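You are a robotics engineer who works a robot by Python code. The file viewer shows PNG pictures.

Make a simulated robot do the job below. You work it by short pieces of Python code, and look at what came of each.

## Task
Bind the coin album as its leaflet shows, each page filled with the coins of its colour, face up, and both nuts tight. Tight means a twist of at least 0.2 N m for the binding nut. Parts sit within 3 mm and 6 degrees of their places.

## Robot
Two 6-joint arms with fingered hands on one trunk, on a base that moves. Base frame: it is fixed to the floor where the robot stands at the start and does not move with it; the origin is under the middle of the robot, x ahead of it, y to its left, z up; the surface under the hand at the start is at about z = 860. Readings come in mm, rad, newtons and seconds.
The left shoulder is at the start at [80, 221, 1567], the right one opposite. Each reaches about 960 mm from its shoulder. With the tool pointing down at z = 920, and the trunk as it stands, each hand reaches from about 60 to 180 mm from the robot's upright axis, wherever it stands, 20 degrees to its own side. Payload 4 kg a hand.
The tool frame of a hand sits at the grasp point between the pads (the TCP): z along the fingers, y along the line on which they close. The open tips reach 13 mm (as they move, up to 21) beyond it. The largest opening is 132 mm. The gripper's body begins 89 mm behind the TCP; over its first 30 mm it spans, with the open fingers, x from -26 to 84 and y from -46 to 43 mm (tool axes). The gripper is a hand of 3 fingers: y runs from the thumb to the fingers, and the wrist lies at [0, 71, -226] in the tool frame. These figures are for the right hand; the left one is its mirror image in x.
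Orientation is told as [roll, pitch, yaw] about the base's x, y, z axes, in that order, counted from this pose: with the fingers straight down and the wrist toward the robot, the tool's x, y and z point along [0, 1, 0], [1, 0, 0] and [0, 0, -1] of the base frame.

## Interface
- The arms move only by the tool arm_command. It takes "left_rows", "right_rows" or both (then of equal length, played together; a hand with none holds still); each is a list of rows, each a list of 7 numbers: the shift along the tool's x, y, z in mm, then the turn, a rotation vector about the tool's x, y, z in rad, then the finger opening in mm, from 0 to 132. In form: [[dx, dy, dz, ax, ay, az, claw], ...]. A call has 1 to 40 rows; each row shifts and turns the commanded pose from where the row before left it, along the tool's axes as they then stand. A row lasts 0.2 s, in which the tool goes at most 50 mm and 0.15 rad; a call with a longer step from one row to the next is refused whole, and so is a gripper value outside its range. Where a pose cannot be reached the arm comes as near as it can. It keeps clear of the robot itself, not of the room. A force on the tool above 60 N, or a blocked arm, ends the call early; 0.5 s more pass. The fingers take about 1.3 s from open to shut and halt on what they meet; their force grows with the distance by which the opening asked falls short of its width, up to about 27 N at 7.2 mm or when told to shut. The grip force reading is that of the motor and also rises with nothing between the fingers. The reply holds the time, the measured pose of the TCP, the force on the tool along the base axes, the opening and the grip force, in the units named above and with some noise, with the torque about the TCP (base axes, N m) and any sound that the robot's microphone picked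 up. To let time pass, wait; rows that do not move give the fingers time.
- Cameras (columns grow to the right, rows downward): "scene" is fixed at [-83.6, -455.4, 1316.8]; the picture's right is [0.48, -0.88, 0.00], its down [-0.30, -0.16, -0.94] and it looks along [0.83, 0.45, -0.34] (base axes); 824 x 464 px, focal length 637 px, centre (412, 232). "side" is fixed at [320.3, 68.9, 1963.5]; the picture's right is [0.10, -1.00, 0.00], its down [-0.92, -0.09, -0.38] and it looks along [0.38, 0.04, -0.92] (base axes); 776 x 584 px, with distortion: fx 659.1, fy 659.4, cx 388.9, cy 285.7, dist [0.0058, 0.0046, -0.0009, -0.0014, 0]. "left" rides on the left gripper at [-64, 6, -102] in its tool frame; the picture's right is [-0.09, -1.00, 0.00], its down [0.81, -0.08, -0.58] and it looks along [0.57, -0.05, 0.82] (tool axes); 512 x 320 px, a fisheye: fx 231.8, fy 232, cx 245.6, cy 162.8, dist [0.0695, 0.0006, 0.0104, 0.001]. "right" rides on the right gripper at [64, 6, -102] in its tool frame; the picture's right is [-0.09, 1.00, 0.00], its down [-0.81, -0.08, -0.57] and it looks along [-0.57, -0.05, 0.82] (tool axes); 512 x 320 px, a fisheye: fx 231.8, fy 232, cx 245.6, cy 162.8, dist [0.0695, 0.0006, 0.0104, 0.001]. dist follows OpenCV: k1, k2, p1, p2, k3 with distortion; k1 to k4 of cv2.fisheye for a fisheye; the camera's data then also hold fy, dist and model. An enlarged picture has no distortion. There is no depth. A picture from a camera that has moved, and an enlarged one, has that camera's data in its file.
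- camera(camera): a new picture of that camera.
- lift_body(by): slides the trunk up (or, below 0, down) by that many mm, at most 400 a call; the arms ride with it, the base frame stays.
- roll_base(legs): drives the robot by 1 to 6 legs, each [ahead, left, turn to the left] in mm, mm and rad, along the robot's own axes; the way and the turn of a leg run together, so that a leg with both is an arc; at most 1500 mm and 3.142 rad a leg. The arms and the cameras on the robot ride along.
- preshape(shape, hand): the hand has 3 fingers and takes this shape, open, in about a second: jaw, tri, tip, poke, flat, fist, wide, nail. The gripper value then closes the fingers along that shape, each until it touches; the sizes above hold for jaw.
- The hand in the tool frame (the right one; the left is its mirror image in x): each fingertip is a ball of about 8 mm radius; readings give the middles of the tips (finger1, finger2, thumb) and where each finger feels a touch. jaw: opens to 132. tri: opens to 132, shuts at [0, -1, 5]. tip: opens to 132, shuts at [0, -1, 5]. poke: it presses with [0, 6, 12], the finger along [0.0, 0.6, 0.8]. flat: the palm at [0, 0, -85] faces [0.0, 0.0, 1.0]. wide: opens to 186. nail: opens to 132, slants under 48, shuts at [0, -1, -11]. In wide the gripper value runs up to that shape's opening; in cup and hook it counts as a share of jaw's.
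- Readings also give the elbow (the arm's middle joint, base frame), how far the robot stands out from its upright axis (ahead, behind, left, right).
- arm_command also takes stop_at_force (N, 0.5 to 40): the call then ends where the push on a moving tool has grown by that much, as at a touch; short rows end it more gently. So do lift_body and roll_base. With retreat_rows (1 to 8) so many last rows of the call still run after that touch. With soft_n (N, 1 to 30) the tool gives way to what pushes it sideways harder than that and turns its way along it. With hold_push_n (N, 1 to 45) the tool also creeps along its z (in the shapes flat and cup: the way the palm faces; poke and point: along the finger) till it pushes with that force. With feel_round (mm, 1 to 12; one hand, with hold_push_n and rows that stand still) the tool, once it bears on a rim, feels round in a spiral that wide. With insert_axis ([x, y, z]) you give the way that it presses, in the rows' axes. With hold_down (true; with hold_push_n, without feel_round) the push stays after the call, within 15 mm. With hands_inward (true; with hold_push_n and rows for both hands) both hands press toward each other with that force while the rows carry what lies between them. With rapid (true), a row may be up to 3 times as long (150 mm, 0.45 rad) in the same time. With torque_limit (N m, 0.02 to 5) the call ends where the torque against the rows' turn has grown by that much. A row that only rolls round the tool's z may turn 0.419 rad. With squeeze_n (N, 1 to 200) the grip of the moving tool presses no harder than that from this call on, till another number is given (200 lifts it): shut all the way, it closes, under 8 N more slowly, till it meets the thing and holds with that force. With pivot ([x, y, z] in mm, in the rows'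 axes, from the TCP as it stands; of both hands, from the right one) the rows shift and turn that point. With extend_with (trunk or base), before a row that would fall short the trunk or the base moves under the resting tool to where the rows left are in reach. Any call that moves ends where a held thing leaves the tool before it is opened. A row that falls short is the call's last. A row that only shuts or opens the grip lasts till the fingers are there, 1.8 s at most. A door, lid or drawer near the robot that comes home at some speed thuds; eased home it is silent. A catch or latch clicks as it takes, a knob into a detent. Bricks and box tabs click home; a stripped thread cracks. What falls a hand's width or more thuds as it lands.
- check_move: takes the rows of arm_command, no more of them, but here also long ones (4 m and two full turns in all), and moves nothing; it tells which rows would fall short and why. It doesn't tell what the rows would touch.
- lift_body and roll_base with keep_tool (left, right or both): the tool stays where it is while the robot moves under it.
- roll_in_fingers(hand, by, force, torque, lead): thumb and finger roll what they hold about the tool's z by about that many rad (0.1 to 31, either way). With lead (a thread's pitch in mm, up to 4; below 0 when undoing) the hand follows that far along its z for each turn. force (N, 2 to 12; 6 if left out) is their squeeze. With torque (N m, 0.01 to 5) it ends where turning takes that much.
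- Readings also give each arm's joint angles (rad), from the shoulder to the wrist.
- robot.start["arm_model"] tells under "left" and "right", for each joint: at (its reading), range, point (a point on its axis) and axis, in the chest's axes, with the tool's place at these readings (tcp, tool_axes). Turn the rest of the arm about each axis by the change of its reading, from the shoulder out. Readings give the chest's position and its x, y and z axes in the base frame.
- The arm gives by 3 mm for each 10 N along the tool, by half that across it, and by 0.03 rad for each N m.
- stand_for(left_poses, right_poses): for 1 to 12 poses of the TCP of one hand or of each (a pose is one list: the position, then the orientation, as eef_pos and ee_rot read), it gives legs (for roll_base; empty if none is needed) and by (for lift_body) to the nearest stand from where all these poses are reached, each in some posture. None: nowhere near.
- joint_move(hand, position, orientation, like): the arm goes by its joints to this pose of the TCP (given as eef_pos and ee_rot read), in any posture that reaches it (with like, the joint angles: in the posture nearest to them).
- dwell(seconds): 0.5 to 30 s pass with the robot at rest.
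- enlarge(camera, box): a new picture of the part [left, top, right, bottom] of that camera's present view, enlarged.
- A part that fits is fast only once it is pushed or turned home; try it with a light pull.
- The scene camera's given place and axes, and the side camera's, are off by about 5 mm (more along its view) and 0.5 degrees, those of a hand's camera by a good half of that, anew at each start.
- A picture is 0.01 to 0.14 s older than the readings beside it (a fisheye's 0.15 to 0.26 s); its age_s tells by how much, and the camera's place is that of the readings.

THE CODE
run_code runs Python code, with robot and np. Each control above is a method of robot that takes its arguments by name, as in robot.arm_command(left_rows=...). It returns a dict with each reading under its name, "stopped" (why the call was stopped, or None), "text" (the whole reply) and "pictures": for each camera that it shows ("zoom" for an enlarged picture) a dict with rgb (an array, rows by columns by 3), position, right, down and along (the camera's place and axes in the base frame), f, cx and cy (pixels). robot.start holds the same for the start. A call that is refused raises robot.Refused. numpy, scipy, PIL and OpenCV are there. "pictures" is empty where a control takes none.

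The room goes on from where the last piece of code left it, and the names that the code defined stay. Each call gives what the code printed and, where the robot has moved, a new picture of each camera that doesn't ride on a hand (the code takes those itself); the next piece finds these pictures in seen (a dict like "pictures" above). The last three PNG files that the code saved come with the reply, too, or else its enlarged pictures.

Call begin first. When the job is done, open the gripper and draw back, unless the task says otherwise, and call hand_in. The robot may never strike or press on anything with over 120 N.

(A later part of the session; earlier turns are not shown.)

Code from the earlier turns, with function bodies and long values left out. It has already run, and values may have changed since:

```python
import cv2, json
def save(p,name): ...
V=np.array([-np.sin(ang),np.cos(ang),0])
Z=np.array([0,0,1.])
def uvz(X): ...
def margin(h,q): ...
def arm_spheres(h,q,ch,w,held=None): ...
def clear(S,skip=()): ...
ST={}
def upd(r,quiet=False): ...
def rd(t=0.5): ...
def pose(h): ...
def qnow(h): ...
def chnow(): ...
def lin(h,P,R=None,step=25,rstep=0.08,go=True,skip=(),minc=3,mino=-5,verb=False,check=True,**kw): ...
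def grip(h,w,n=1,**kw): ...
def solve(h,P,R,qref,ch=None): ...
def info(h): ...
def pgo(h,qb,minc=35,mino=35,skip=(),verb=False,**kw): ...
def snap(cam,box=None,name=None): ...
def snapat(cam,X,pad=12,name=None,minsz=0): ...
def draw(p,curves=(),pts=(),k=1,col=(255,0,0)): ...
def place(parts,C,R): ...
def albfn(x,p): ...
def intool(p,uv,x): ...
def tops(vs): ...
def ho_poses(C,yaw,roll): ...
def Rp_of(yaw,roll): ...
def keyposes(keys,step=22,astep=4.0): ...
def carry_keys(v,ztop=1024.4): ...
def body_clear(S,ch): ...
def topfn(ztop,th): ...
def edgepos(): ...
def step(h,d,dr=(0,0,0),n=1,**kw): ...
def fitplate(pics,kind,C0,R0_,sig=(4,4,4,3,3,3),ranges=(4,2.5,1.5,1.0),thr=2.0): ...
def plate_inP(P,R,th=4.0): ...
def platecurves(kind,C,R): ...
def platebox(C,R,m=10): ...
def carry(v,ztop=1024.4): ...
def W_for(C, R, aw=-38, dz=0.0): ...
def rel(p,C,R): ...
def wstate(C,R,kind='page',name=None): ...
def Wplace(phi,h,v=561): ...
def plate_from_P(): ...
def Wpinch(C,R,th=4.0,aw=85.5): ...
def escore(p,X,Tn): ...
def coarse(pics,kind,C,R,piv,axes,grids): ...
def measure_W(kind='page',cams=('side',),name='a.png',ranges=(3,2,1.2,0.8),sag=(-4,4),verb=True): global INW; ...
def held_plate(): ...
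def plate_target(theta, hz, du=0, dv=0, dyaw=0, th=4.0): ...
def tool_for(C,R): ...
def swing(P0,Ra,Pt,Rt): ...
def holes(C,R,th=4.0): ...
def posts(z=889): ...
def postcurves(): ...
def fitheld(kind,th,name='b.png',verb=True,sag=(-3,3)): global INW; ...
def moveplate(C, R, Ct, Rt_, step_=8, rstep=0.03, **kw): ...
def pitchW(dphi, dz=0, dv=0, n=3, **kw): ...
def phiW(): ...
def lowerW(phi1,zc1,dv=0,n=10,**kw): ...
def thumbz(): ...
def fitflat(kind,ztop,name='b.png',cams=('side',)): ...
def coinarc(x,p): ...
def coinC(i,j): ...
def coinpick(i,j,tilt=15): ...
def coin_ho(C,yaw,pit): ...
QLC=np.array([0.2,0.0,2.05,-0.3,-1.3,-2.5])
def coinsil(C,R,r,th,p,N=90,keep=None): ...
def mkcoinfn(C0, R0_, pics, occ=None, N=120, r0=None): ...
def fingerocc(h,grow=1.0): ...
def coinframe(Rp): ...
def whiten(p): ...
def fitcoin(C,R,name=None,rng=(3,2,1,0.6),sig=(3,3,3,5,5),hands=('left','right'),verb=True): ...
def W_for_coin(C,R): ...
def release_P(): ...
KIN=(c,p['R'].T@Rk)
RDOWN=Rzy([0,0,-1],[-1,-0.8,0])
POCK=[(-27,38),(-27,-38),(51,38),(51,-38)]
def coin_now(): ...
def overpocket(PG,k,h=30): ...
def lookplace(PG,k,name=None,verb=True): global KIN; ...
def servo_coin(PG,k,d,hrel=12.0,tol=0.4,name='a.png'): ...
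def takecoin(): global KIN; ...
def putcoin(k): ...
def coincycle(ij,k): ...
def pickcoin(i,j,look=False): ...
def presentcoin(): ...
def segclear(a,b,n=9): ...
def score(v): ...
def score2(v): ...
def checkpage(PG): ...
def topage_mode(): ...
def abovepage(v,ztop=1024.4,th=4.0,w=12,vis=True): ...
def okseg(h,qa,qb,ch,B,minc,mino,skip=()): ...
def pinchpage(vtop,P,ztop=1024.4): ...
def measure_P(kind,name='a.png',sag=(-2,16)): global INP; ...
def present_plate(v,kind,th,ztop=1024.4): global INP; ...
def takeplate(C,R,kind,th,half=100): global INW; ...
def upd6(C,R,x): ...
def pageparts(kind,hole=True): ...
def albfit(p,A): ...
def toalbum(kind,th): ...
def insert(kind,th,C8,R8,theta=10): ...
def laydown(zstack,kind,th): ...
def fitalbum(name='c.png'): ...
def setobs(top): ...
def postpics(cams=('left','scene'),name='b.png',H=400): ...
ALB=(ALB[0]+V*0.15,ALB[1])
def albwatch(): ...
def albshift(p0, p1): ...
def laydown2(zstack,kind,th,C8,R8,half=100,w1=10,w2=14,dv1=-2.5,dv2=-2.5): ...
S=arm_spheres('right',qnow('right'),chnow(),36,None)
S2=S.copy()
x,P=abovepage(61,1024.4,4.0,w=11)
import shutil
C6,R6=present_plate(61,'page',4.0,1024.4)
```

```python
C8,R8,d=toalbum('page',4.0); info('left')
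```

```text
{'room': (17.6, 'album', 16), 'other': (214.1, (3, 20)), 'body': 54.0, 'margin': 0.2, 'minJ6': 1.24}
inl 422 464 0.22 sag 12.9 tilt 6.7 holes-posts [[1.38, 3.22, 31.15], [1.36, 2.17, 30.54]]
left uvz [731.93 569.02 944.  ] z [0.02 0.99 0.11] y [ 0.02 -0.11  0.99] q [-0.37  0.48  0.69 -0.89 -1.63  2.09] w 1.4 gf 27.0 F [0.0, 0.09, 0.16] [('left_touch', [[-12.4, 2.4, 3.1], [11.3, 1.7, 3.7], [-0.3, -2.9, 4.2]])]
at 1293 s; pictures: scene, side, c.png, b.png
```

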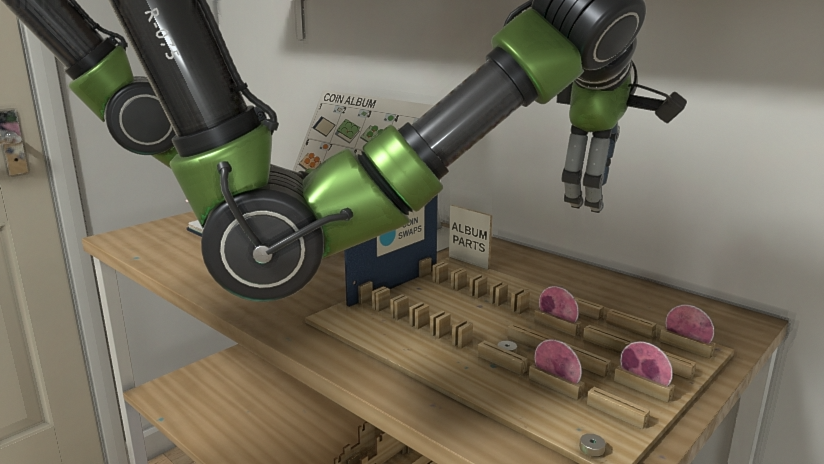

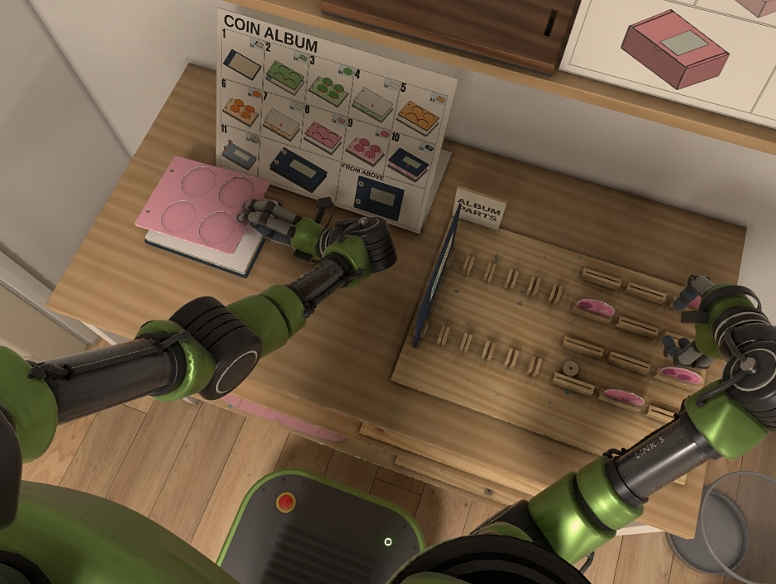

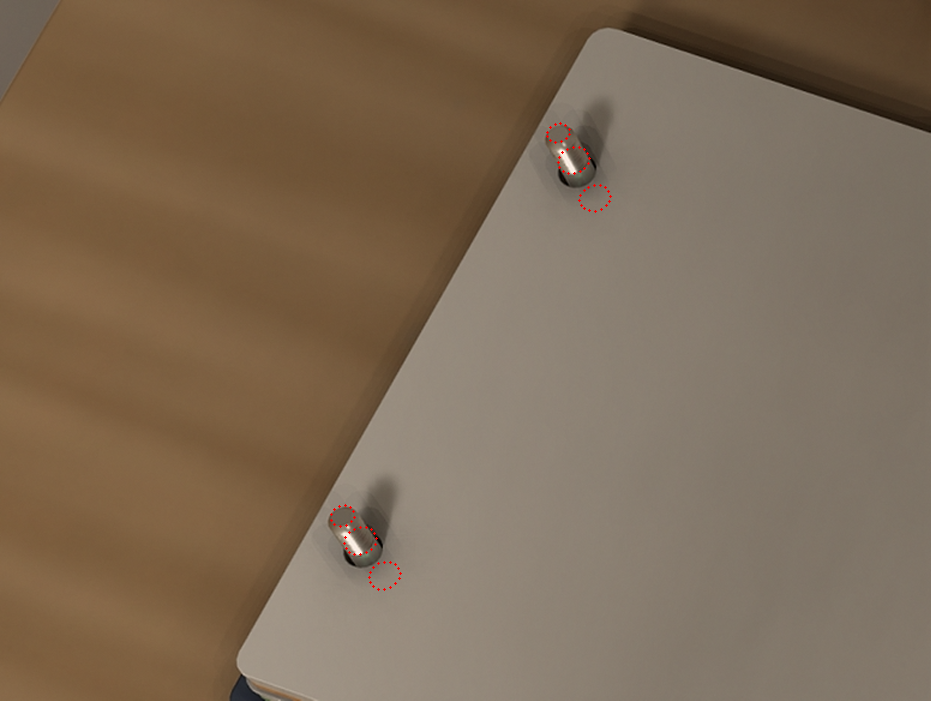

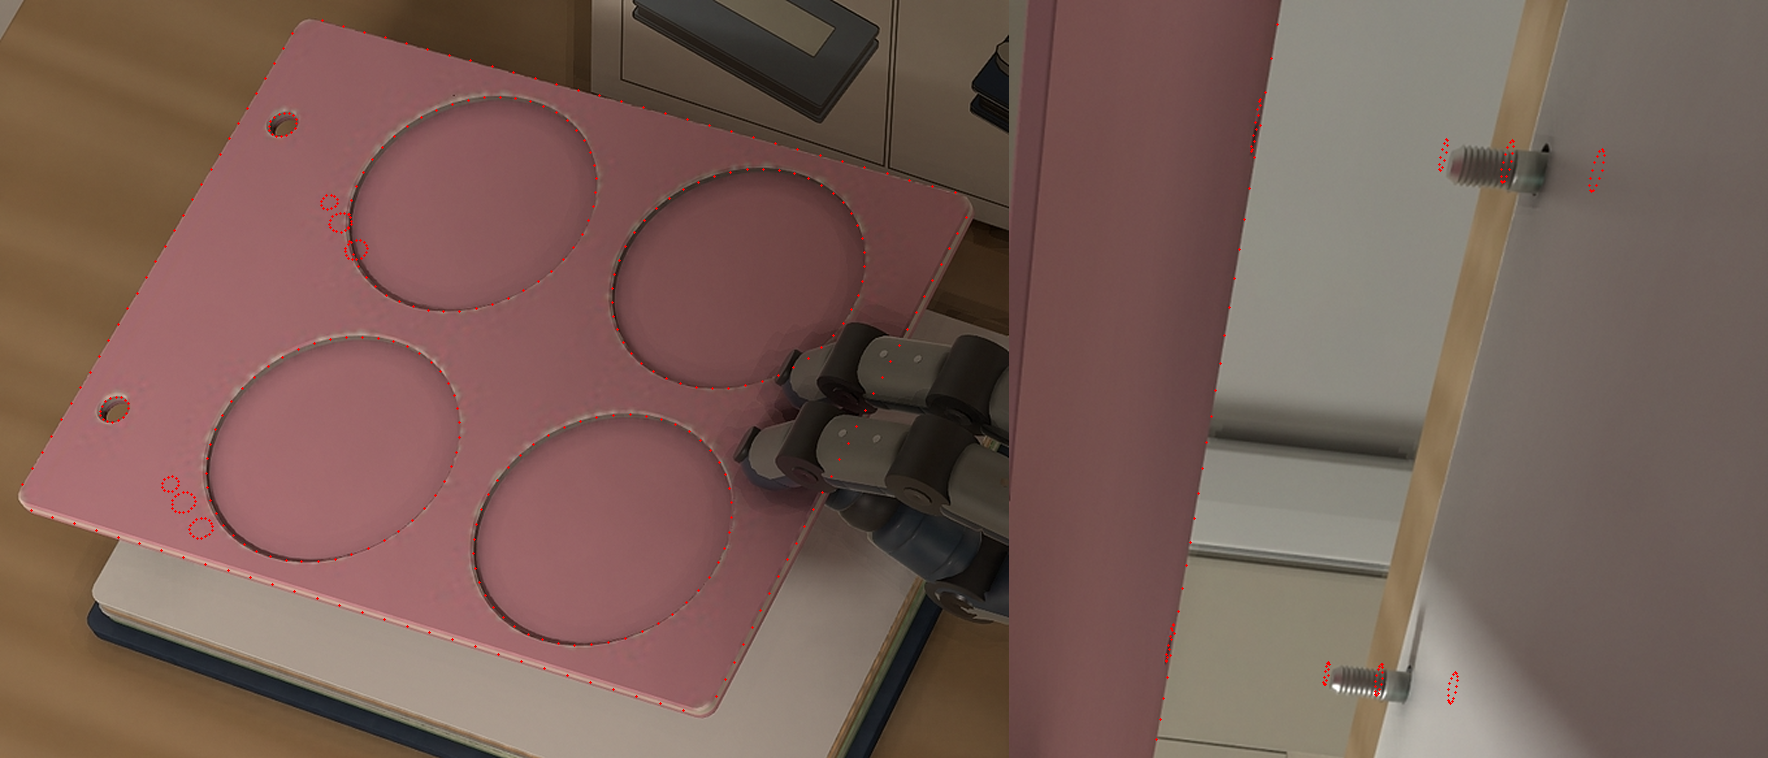

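```python
C8,R8,d=insert('page',4.0,C8,R8,theta=10.3); info('left')
```

```text
inl 430 464 0.26 sag 12.9 tilt 10.1 holes-posts [[0.58, -0.18, 11.15], [0.58, -0.23, 11.63]]
inl 426 464 0.29 sag 12.9 tilt 10.5 holes-posts [[-0.85, -1.16, 2.87], [-0.85, -1.2, 2.68]]
inl 428 464 0.25 sag 12.9 tilt 10.6 holes-posts [[0.18, -0.0, 2.79], [0.18, -0.16, 2.68]]
inl 416 464 0.29 sag 12.9 tilt 10.5 holes-posts [[-0.3, 0.12, -2.47], [-0.3, -0.03, -2.62]]
inl 396 464 0.27 sag 12.9 tilt 11.9 holes-posts [[-0.18, -0.26, -7.41], [-0.18, -0.31, -7.82]]
pinch height 59.700000000000045 phi -1.006261246820403
left uvz [732.98 568.56 921.  ] z [0.   1.   0.02] y [ 0.02 -0.02  1.  ] q [-0.35  0.49  0.65 -0.81 -1.56  2.11] w 1.6 gf 27.2 F [-0.23, 0.22, -0.27] [('left_touch', [[-12.5, 1.7, 3.7], [11.0, 2.3, 2.2], [0.6, -3.3, 3.7]])]
at 1301 s; pictures: scene, side, a.png, b.png
```

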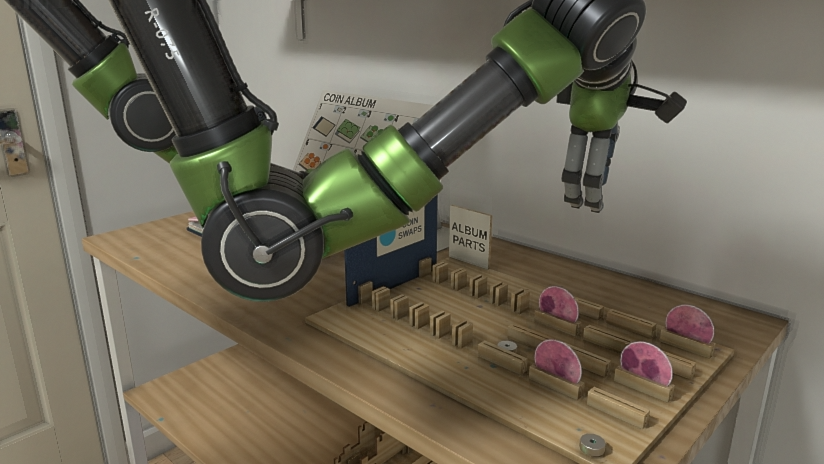

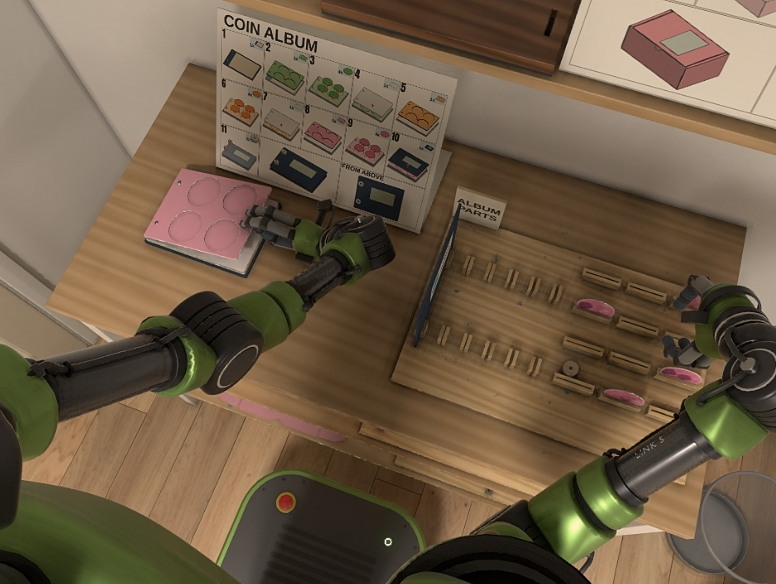

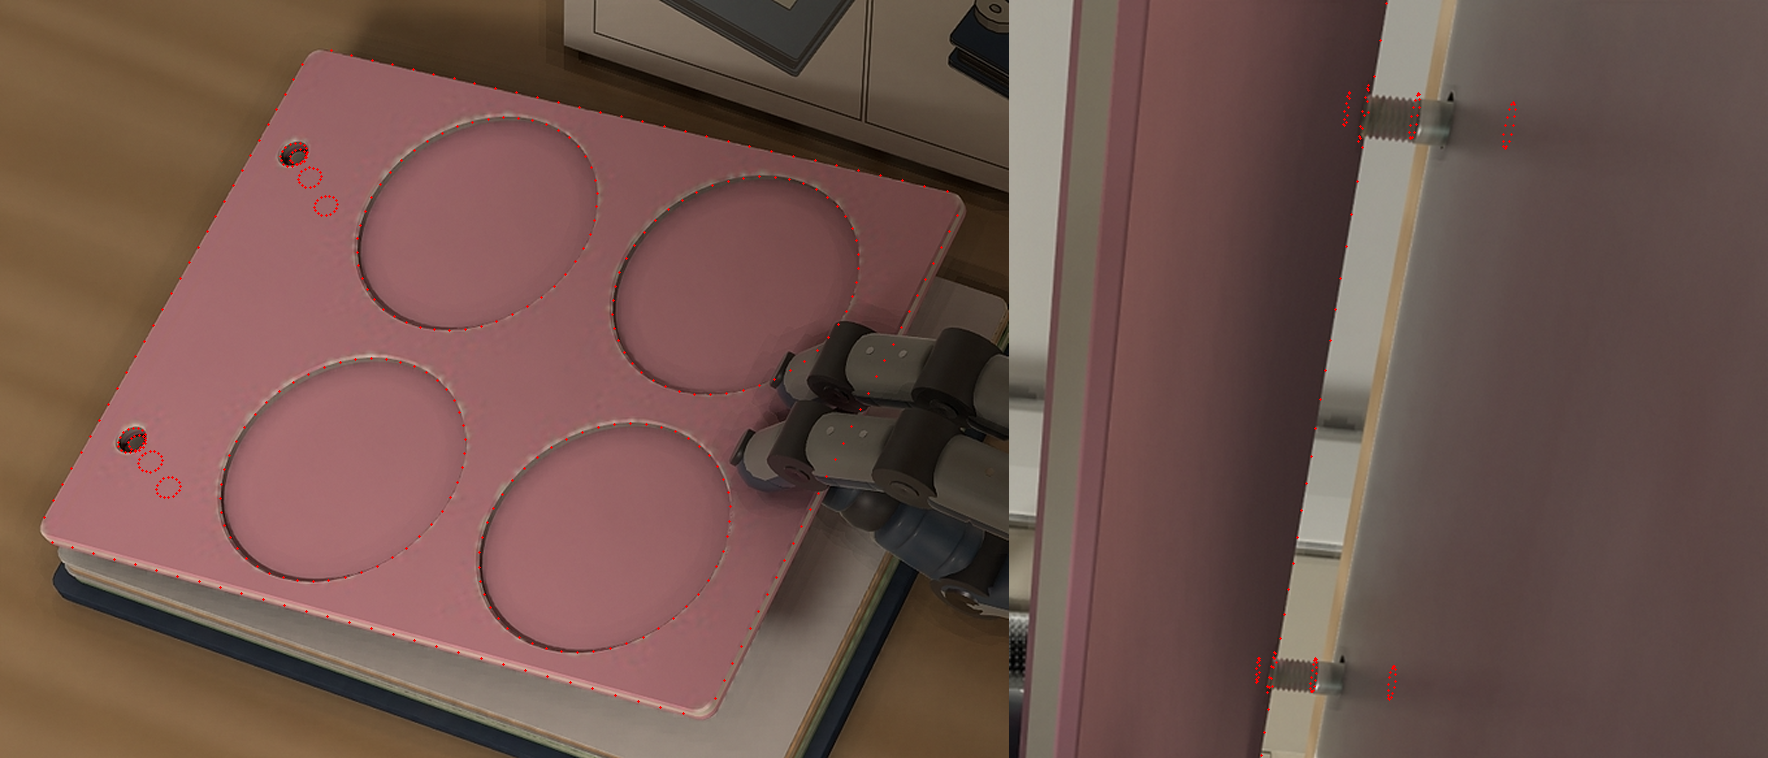

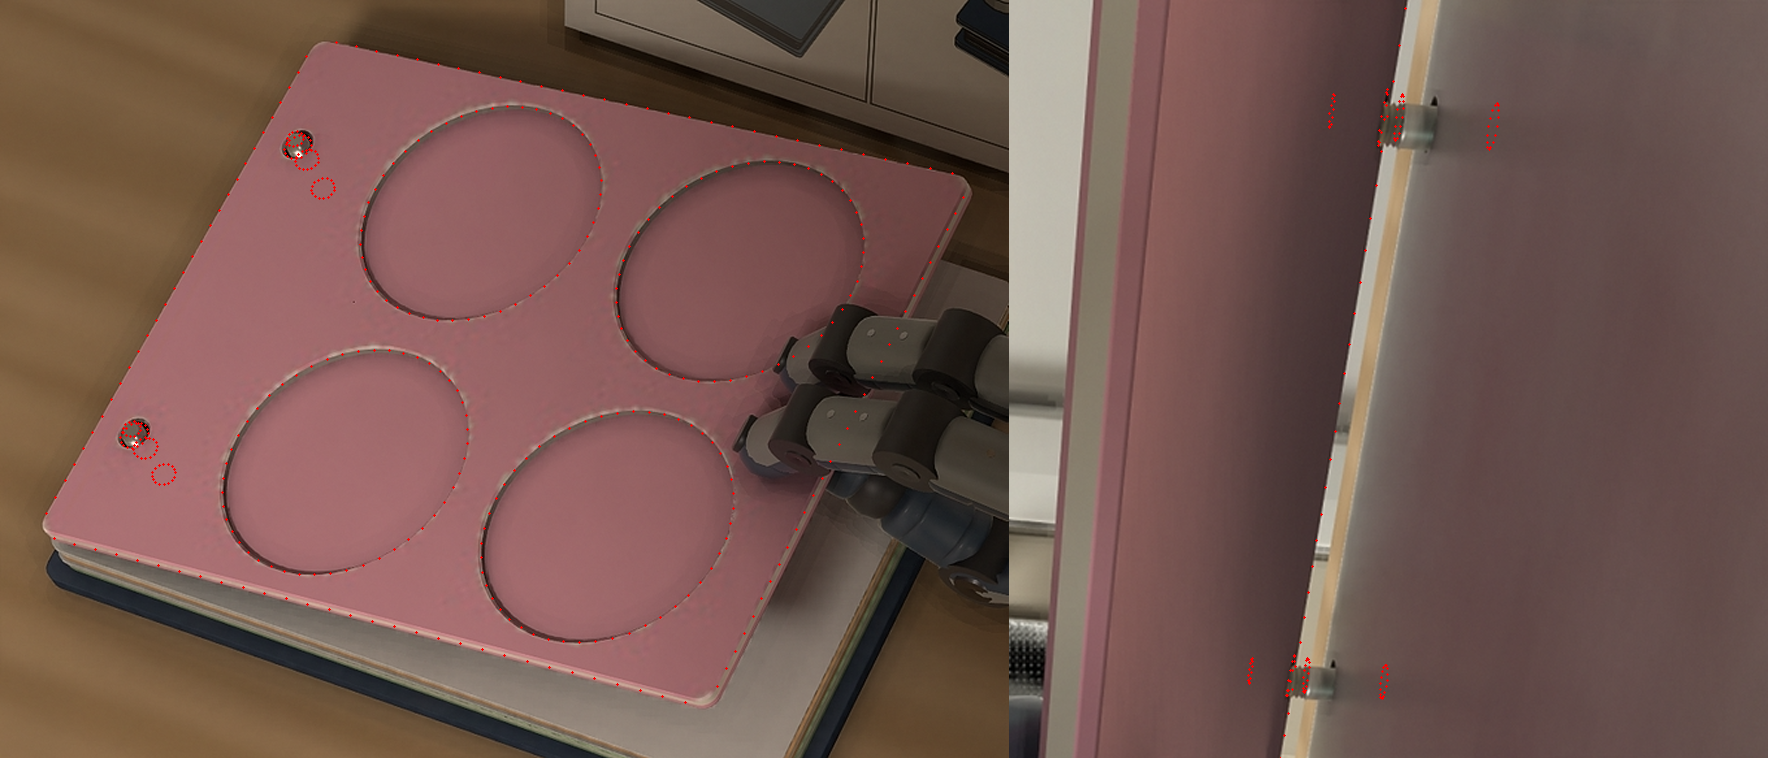

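```python
CP,RP_=laydown2(875.2,'page',4.0,C8,R8,w1=12,w2=16,dv1=-2.2,dv2=-2.0); print(uvz(CP))
```

```text
edge over stack 5.016701209982443 pitch 1.024586312815786
pitched [-1.1 -0.2] [-0.02, -0.27, -0.2]
opened 0.02779764889863944 42.1924482151079 [-2.  10.1]
low1 [-2.  10.1] None
low2 33.675499847136486 10.708057081762718 [-2.  10.1] None
out1 [-2.1 11. ]
left uvz [731.56 543.74 904.2 ] z [ 0.01  0.83 -0.55] y [0.01 0.55 0.83] q [-0.26  0.3   1.26 -0.27 -1.63  1.81] w 16.5 gf 0.1 F [-0.04, 0.15, -0.16] []
out2 [-2.1 11. ]
flat [-1.34 -0.84 -0.16 -0.44 -0.01  1.42] 110 344 0.3
[731.73 656.17 879.04]
at 1320 s; pictures: scene, side, a.png, b.png
```

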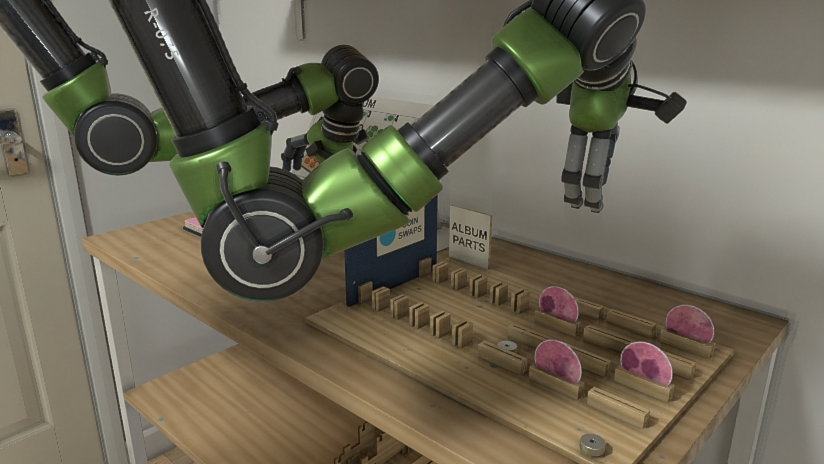

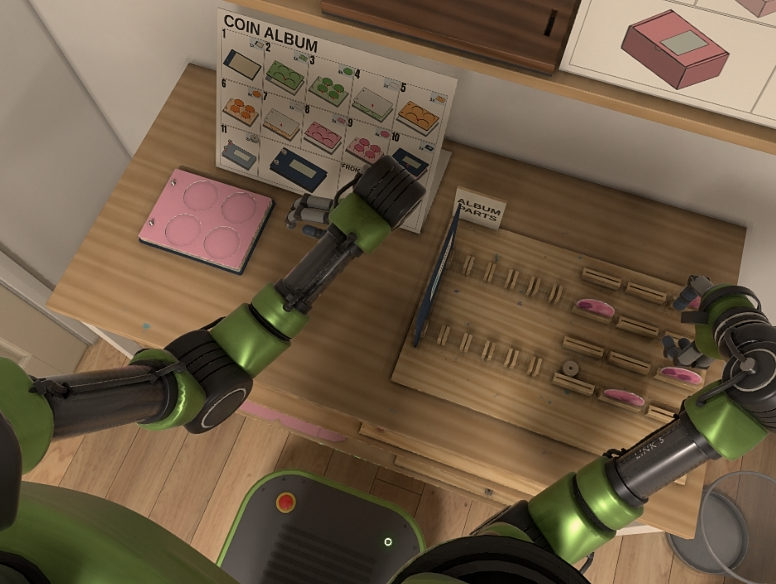

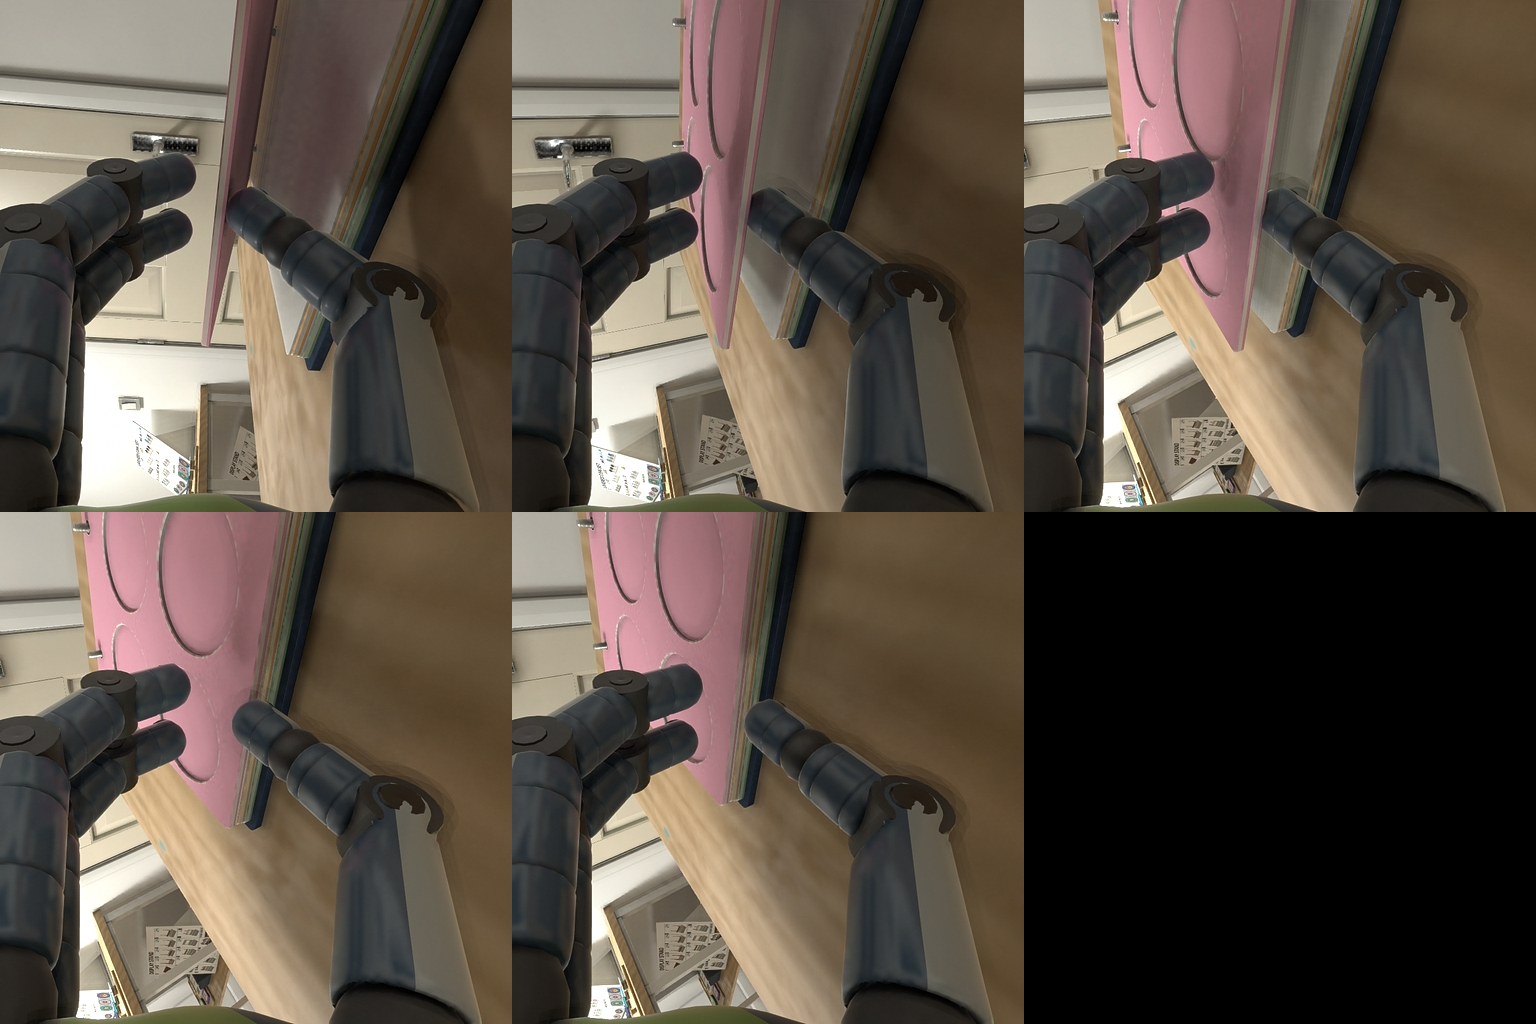

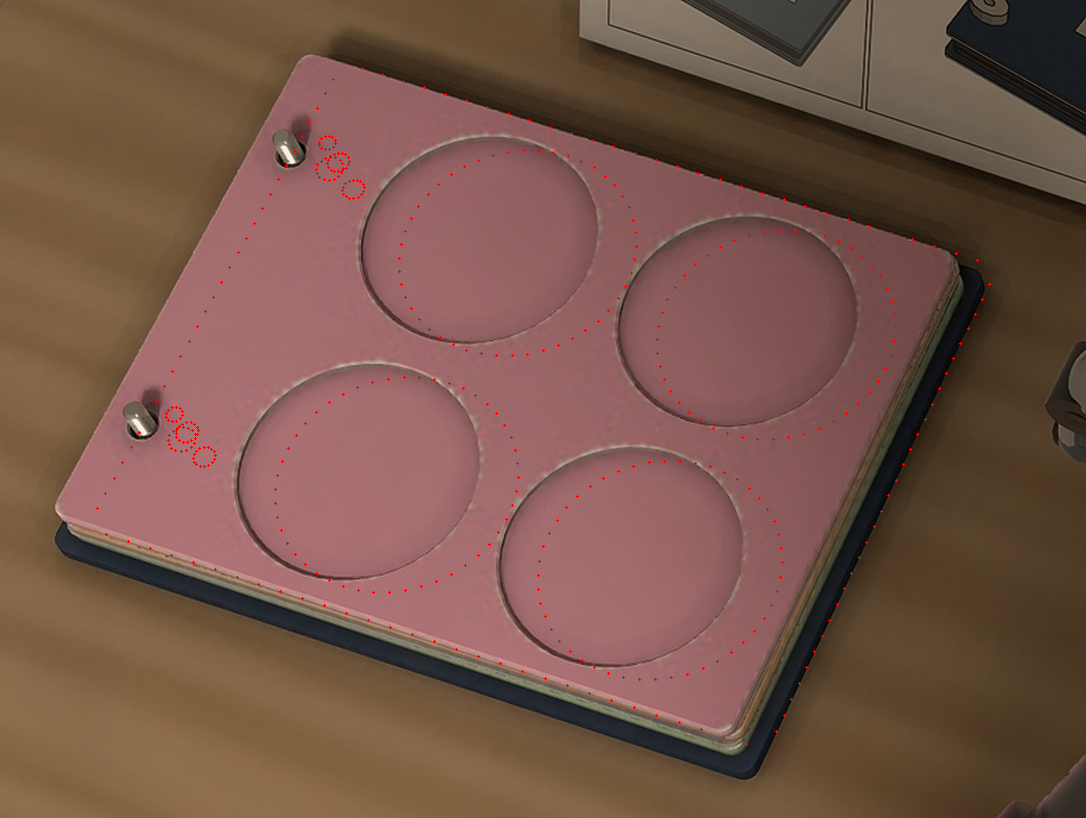

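```python
def refit(kind,ztop,name='b.png',rng=16):
    C=ALB[0].copy(); C[2]=ztop
    p=snapat('side',platebox(C+V*8,ALB[1],16),2); parts=pageparts(kind)
    best=max((escore(p,*place(parts,*upd6(C,ALB[1],[a,t,0,0,0,y]))),a,t,y) for a in np.arange(-rng,5,1.5) for t in np.arange(-6,6.1,1.5) for y in (-3,-1.5,0,1.5,3))
    C1,R1=upd6(C,ALB[1],[best[1],best[2],0,0,0,best[3]])
    C,R,x,inf=fitplate([p],kind,C1,R1,sig=(4,4,0.05,0.01,0.01,3),ranges=(2.5,1.5,0.8)); print(best[1:],uvz(C),'yaw',np.degrees(np.arctan2(*uvz(R[:,1])[[1,0]])),inf['inl'],inf['n'],inf['med'])
    save(draw(p,platecurves(kind,C,R),k=1.4),name); return C,R
CP,RP_=refit('page',878.9)
ALB=(np.r_[(CP-V*0.55)[:2],865.6],RP_); setobs(878.9)
upd(robot.lift_body(by=float(1498-ST['chest position'][2]))); rd()
ps2=postpics(('side',),'c.png')
grip('left',80); pgo('left',QLC,verb=True); rd(); info('left')
PG=(CP-Z*0.3,RP_); FILLED=[]
for k in range(4):
    K=PG[0]+PG[1]@np.array([*POCK[k],0]); P=K+Z*12-RDOWN@KIN[0]
    q=solve('left',P,RDOWN,QLC); print(k,uvz(K),np.round(q,2),margin('left',q))
```

```text
(np.float64(-13.0), np.float64(0.0), 1.5) [731.73 667.95 878.91] yaw 0.37336270277336586 311 344 0.48
jgo left 46 {'room': (52.3, 'leaf5', 10), 'other': (303.6, (19, 18)), 'body': 82.8, 'margin': 0.02, 'minJ6': 1.3}
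left uvz [ 702.62  625.32 1031.7 ] z [ 0.2  -0.07 -0.98] y [-0.69 -0.72 -0.08] q [ 0.2   0.    2.05 -0.3  -1.31 -2.5 ] w 79.8 gf 0.0 F [0.21, -0.43, -0.02] []
0 [769.55 695.2  878.61] [ 0.28  0.27  1.33 -0.31 -0.97 -2.65] [1.59 1.42 1.23 2.56 1.03 0.35]
1 [693.55 694.7  878.61] [ 0.33  0.07  1.6  -0.26 -1.02 -2.73] [1.54 1.22 0.97 2.6  0.99 0.27]
2 [770.06 617.2  878.61] [ 0.12  0.23  1.39 -0.41 -1.04 -2.48] [1.75 1.38 1.17 2.46 0.96 0.52]
3 [694.06 616.7  878.61] [ 0.14  0.02  1.65 -0.38 -1.08 -2.53] [1.73 1.17 0.91 2.48 0.92 0.48]
at 1333 s; pictures: scene, side, b.png, c.png
```

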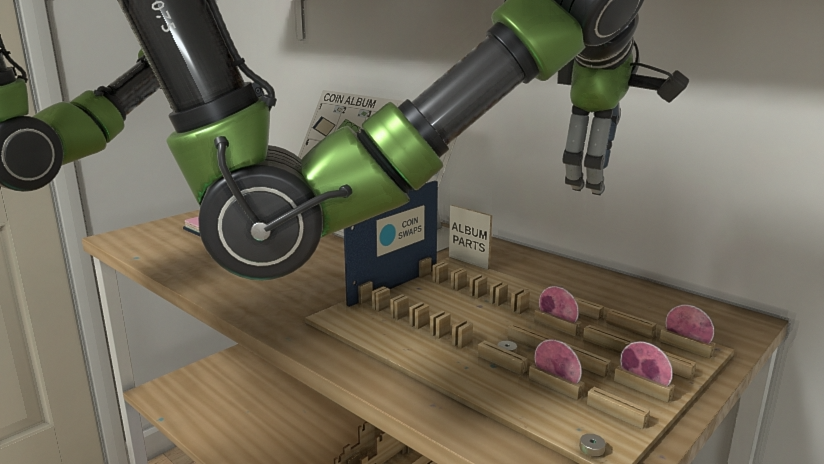

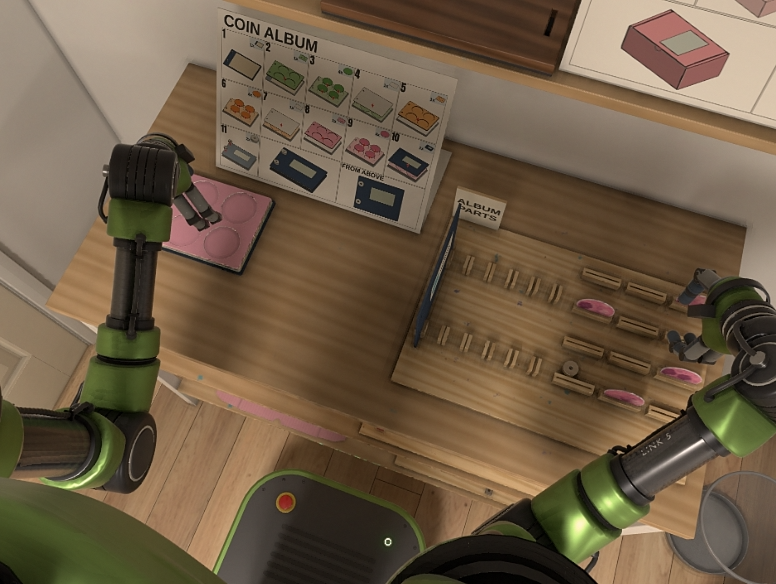

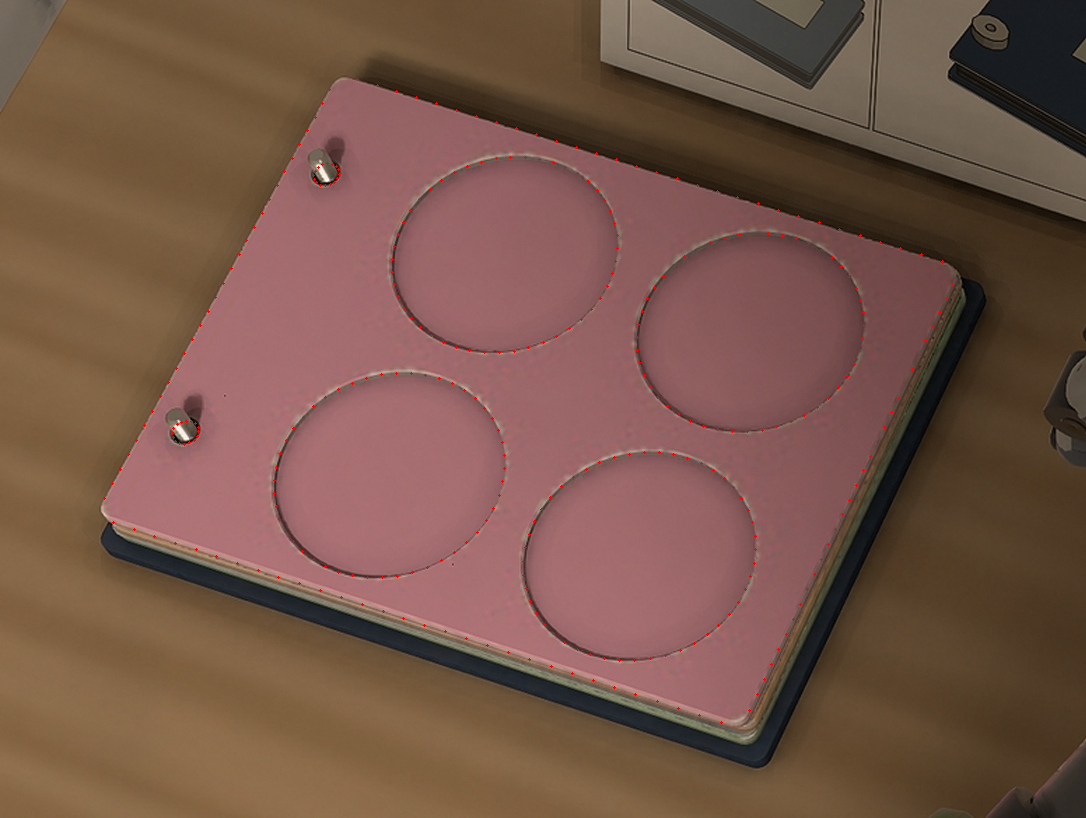

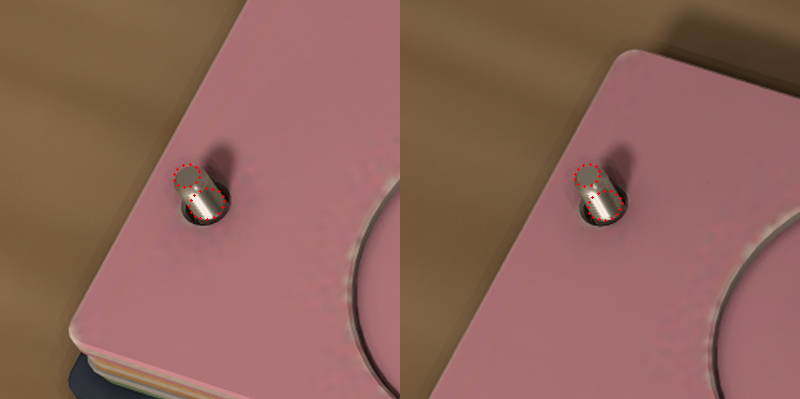

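```python
pickcoin(0,1); presentcoin(); 
bx=platebox(PG[0],PG[1],8); a=snapat('scene',bx,2)['rgb']; save(cv2.resize(a,None,fx=1.6,fy=1.6),'c.png')
takecoin(); overpocket(PG,0); d,PG2,Ck,Rk=lookplace(PG,0,'a.png'); print(uvz(PG2[0]))
```

```text
P at [0.85 1.11 0.97] [[12.2, 1.7, 4.9], [-10.5, 1.5, 4.8], [0.4, -0.5, 3.1]]
  coin in W [-0.86  0.34 48.33] tilt [-3.3 -0.9] 88 89 0.17
  coin in W [-1.39  1.11 14.61] tilt [-0.1 -0.5] 88 90 0.22
  coin in W [ 0.38 -0.2   4.52] tilt [ 0.1 -0. ] 82 90 0.18
  W touch [[-8.5, 30.1, 5.3], [9.9, 30.8, 4.7], [0.4, -31.4, 5.5]] 58.1 3.8
  coin in W [0.63 0.78 4.81] tilt [ 0.  -0.7] 96 106 0.21
  pocket-coin [  0.37  -0.36 -28.85] coin in W [0.53 0.96 4.67] inl 97 99 197 0.19 page dx [0.62 0.05 0.51]
[731.78 667.33 879.13]
at 1369 s; pictures: scene, side, c.png, a.png
```

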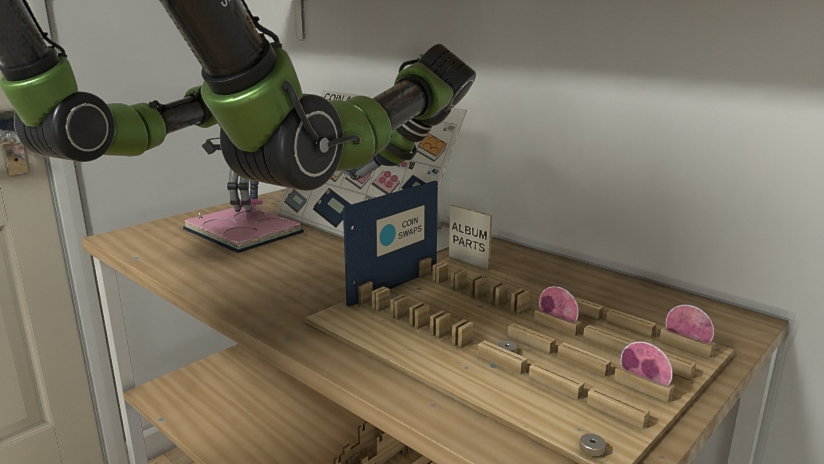

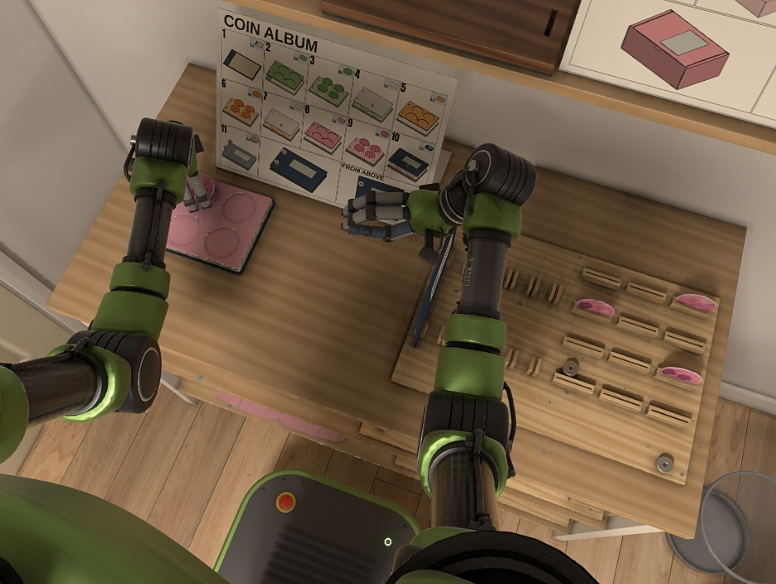

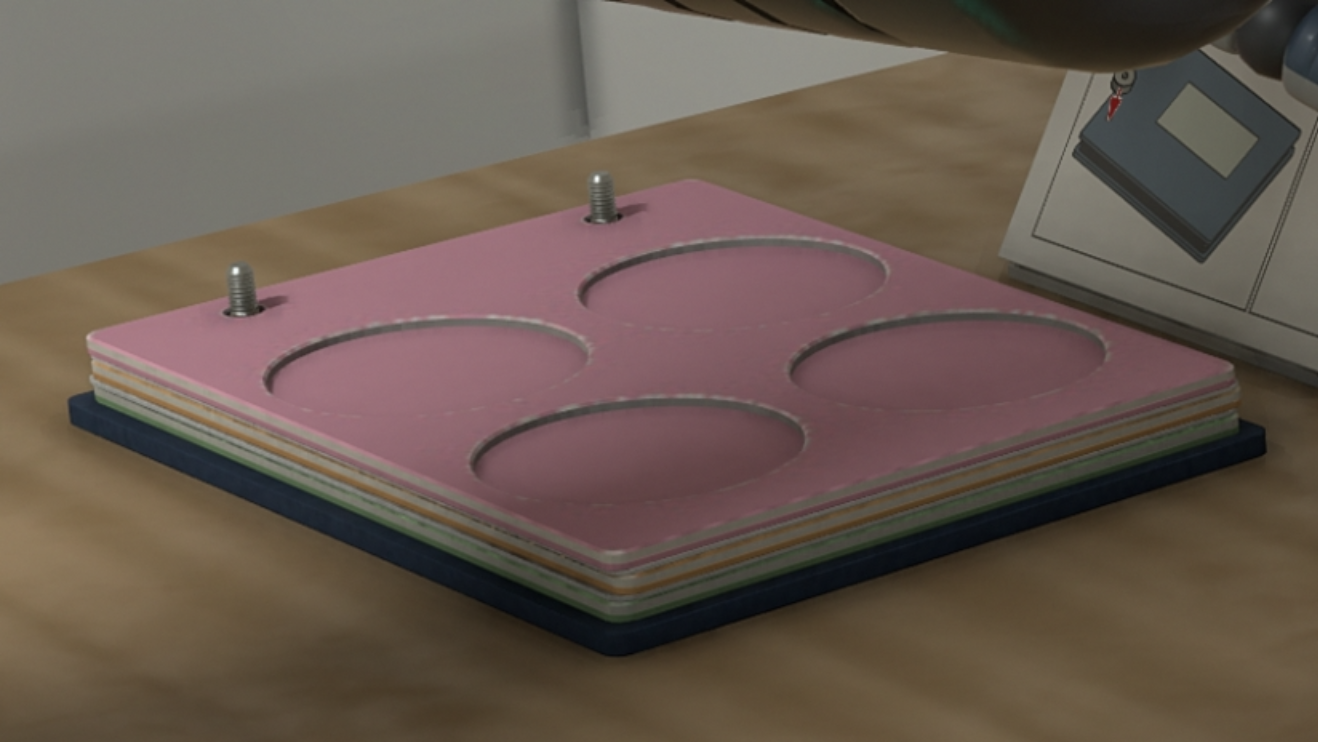

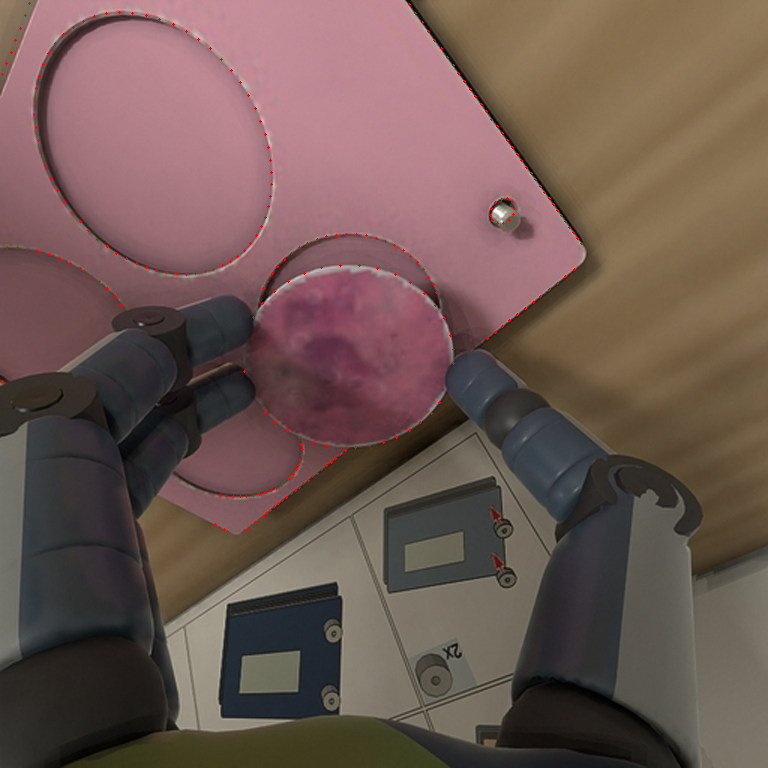

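```python
PG=(CP,RP_)
d,ok=servo_coin(PG,0,d); print(ok); assert ok
grip('left',68,n=2); rd(); FILLED.append(0)
step('left',Z*35,n=3); rd(); p=snap('left',[150,20,350,220]); save(p['rgb'],'b.png')
P,R=pose('left'); lin('left',P+Z*70,skip=('album','posts'))
```

```text
pocket-coin [  0.34   0.14 -14.49] coin in W [0.65 0.93 4.94] inl 99 100 183 0.19 page dx [-0.02  0.15 -0.36]
  pocket-coin [  0.15   0.23 -12.37] coin in W [0.65 0.92 4.92] inl 98 100 186 0.21 page dx [-0.2   0.11  0.24]
True
at 1376 s; pictures: scene, side, a.png, b.png
```

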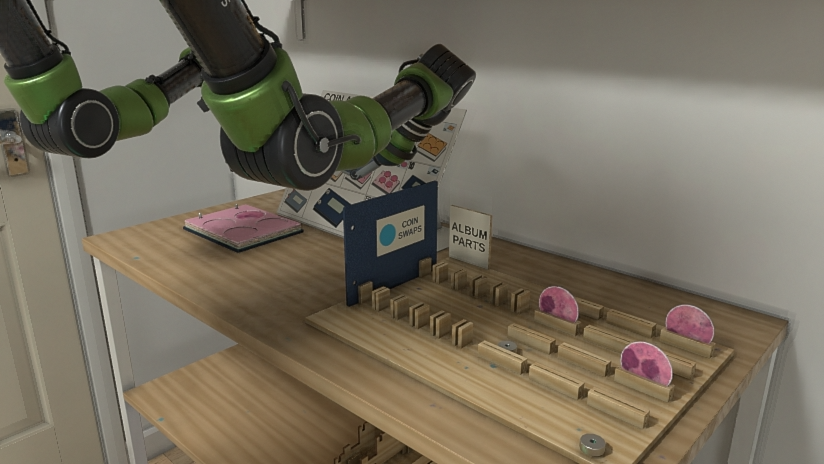

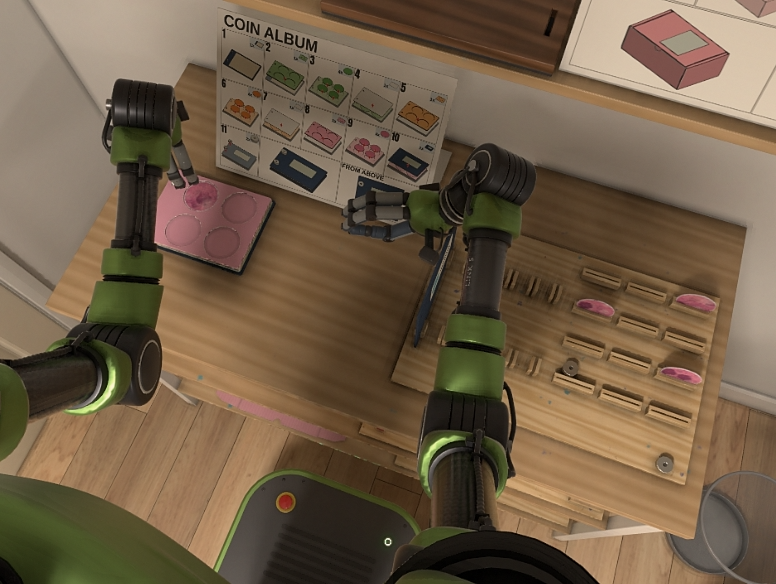

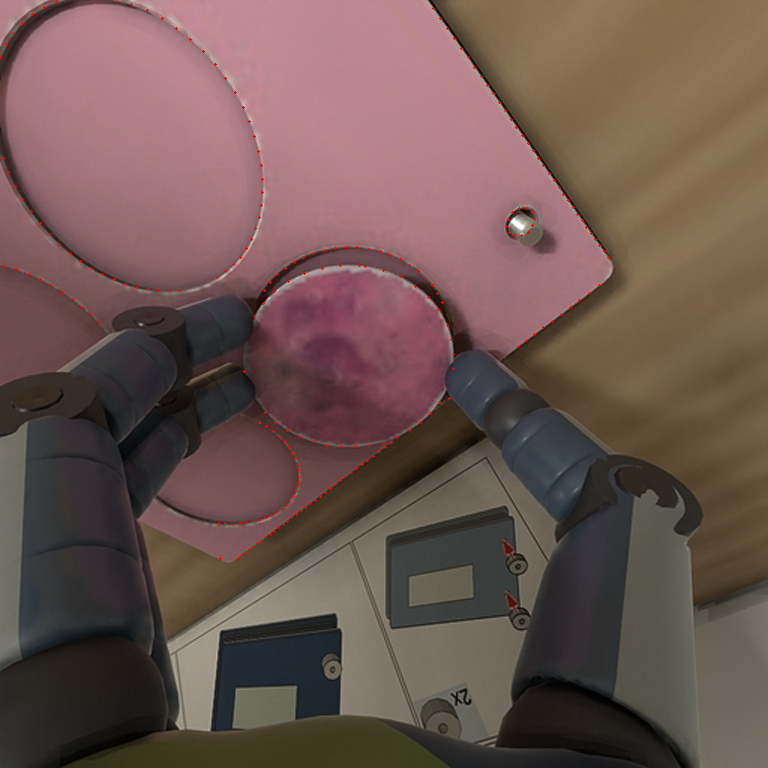

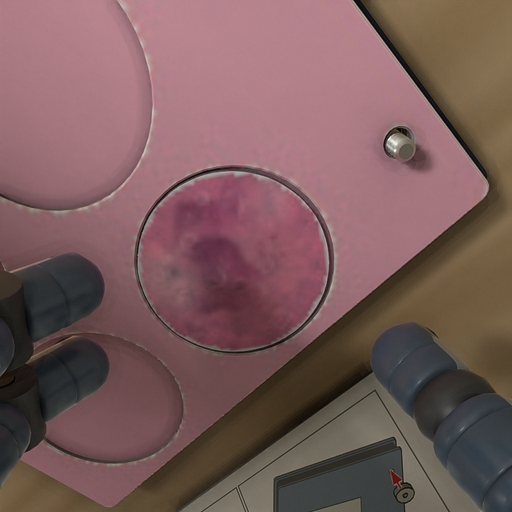

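```python
im=coincycle((1,2),1); save(im,'b.png')
```

```text
P at [-0.51  0.61 -0.33] [[11.6, 1.0, 5.4], [-10.9, 1.0, 5.3], [-0.3, 0.5, 3.5]]
  coin in W [ 0.58 -3.44 49.18] tilt [-4.  -0.8] 89 90 0.17
  coin in W [-1.76  0.3  15.31] tilt [0.2 0.1] 86 88 0.21
  coin in W [-1.28  0.3   2.91] tilt [0.  0.1] 81 89 0.19
  coin in W [0.1  0.66 4.85] tilt [0.1 0.1] 83 90 0.26
  W touch [[-8.4, 31.1, 5.6], [10.0, 31.2, 4.5], [0.6, -31.1, 5.7]] 57.7 4.0
  coin in W [0.26 1.33 5.13] tilt [ 0.8 -0.2] 102 110 0.22
  pocket-coin [  1.51  -0.55 -30.16] coin in W [0.25 1.5  5.08] inl 97 99 282 0.1 page dx [0.21 0.4  0.24]
  pocket-coin [ -0.89   0.18 -14.16] coin in W [0.41 1.43 5.5 ] inl 97 99 279 0.11 page dx [-0.57  0.16  0.36]
  pocket-coin [  0.34   0.25 -12.29] coin in W [0.33 1.44 5.32] inl 98 99 274 0.11 page dx [-0.3  -0.83  0.42]
  pocket-coin [ -0.56  -0.37 -12.65] coin in W [0.25 1.46 5.12] inl 98 99 276 0.11 page dx [ 0.19 -0.26 -0.01]
  pocket-coin [  0.58  -0.26 -11.59] coin in W [0.28 1.46 5.19] inl 99 99 274 0.1 page dx [ 0.32 -0.56  0.13]
  pocket-coin [  0.29  -0.04 -11.6 ] coin in W [0.29 1.46 5.22] inl 99 99 274 0.1 page dx [ 0.4  -0.35  0.31]
done (1, 2) 1 60.743162870407104
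at 1428 s; pictures: scene, side, a.png, b.png
```

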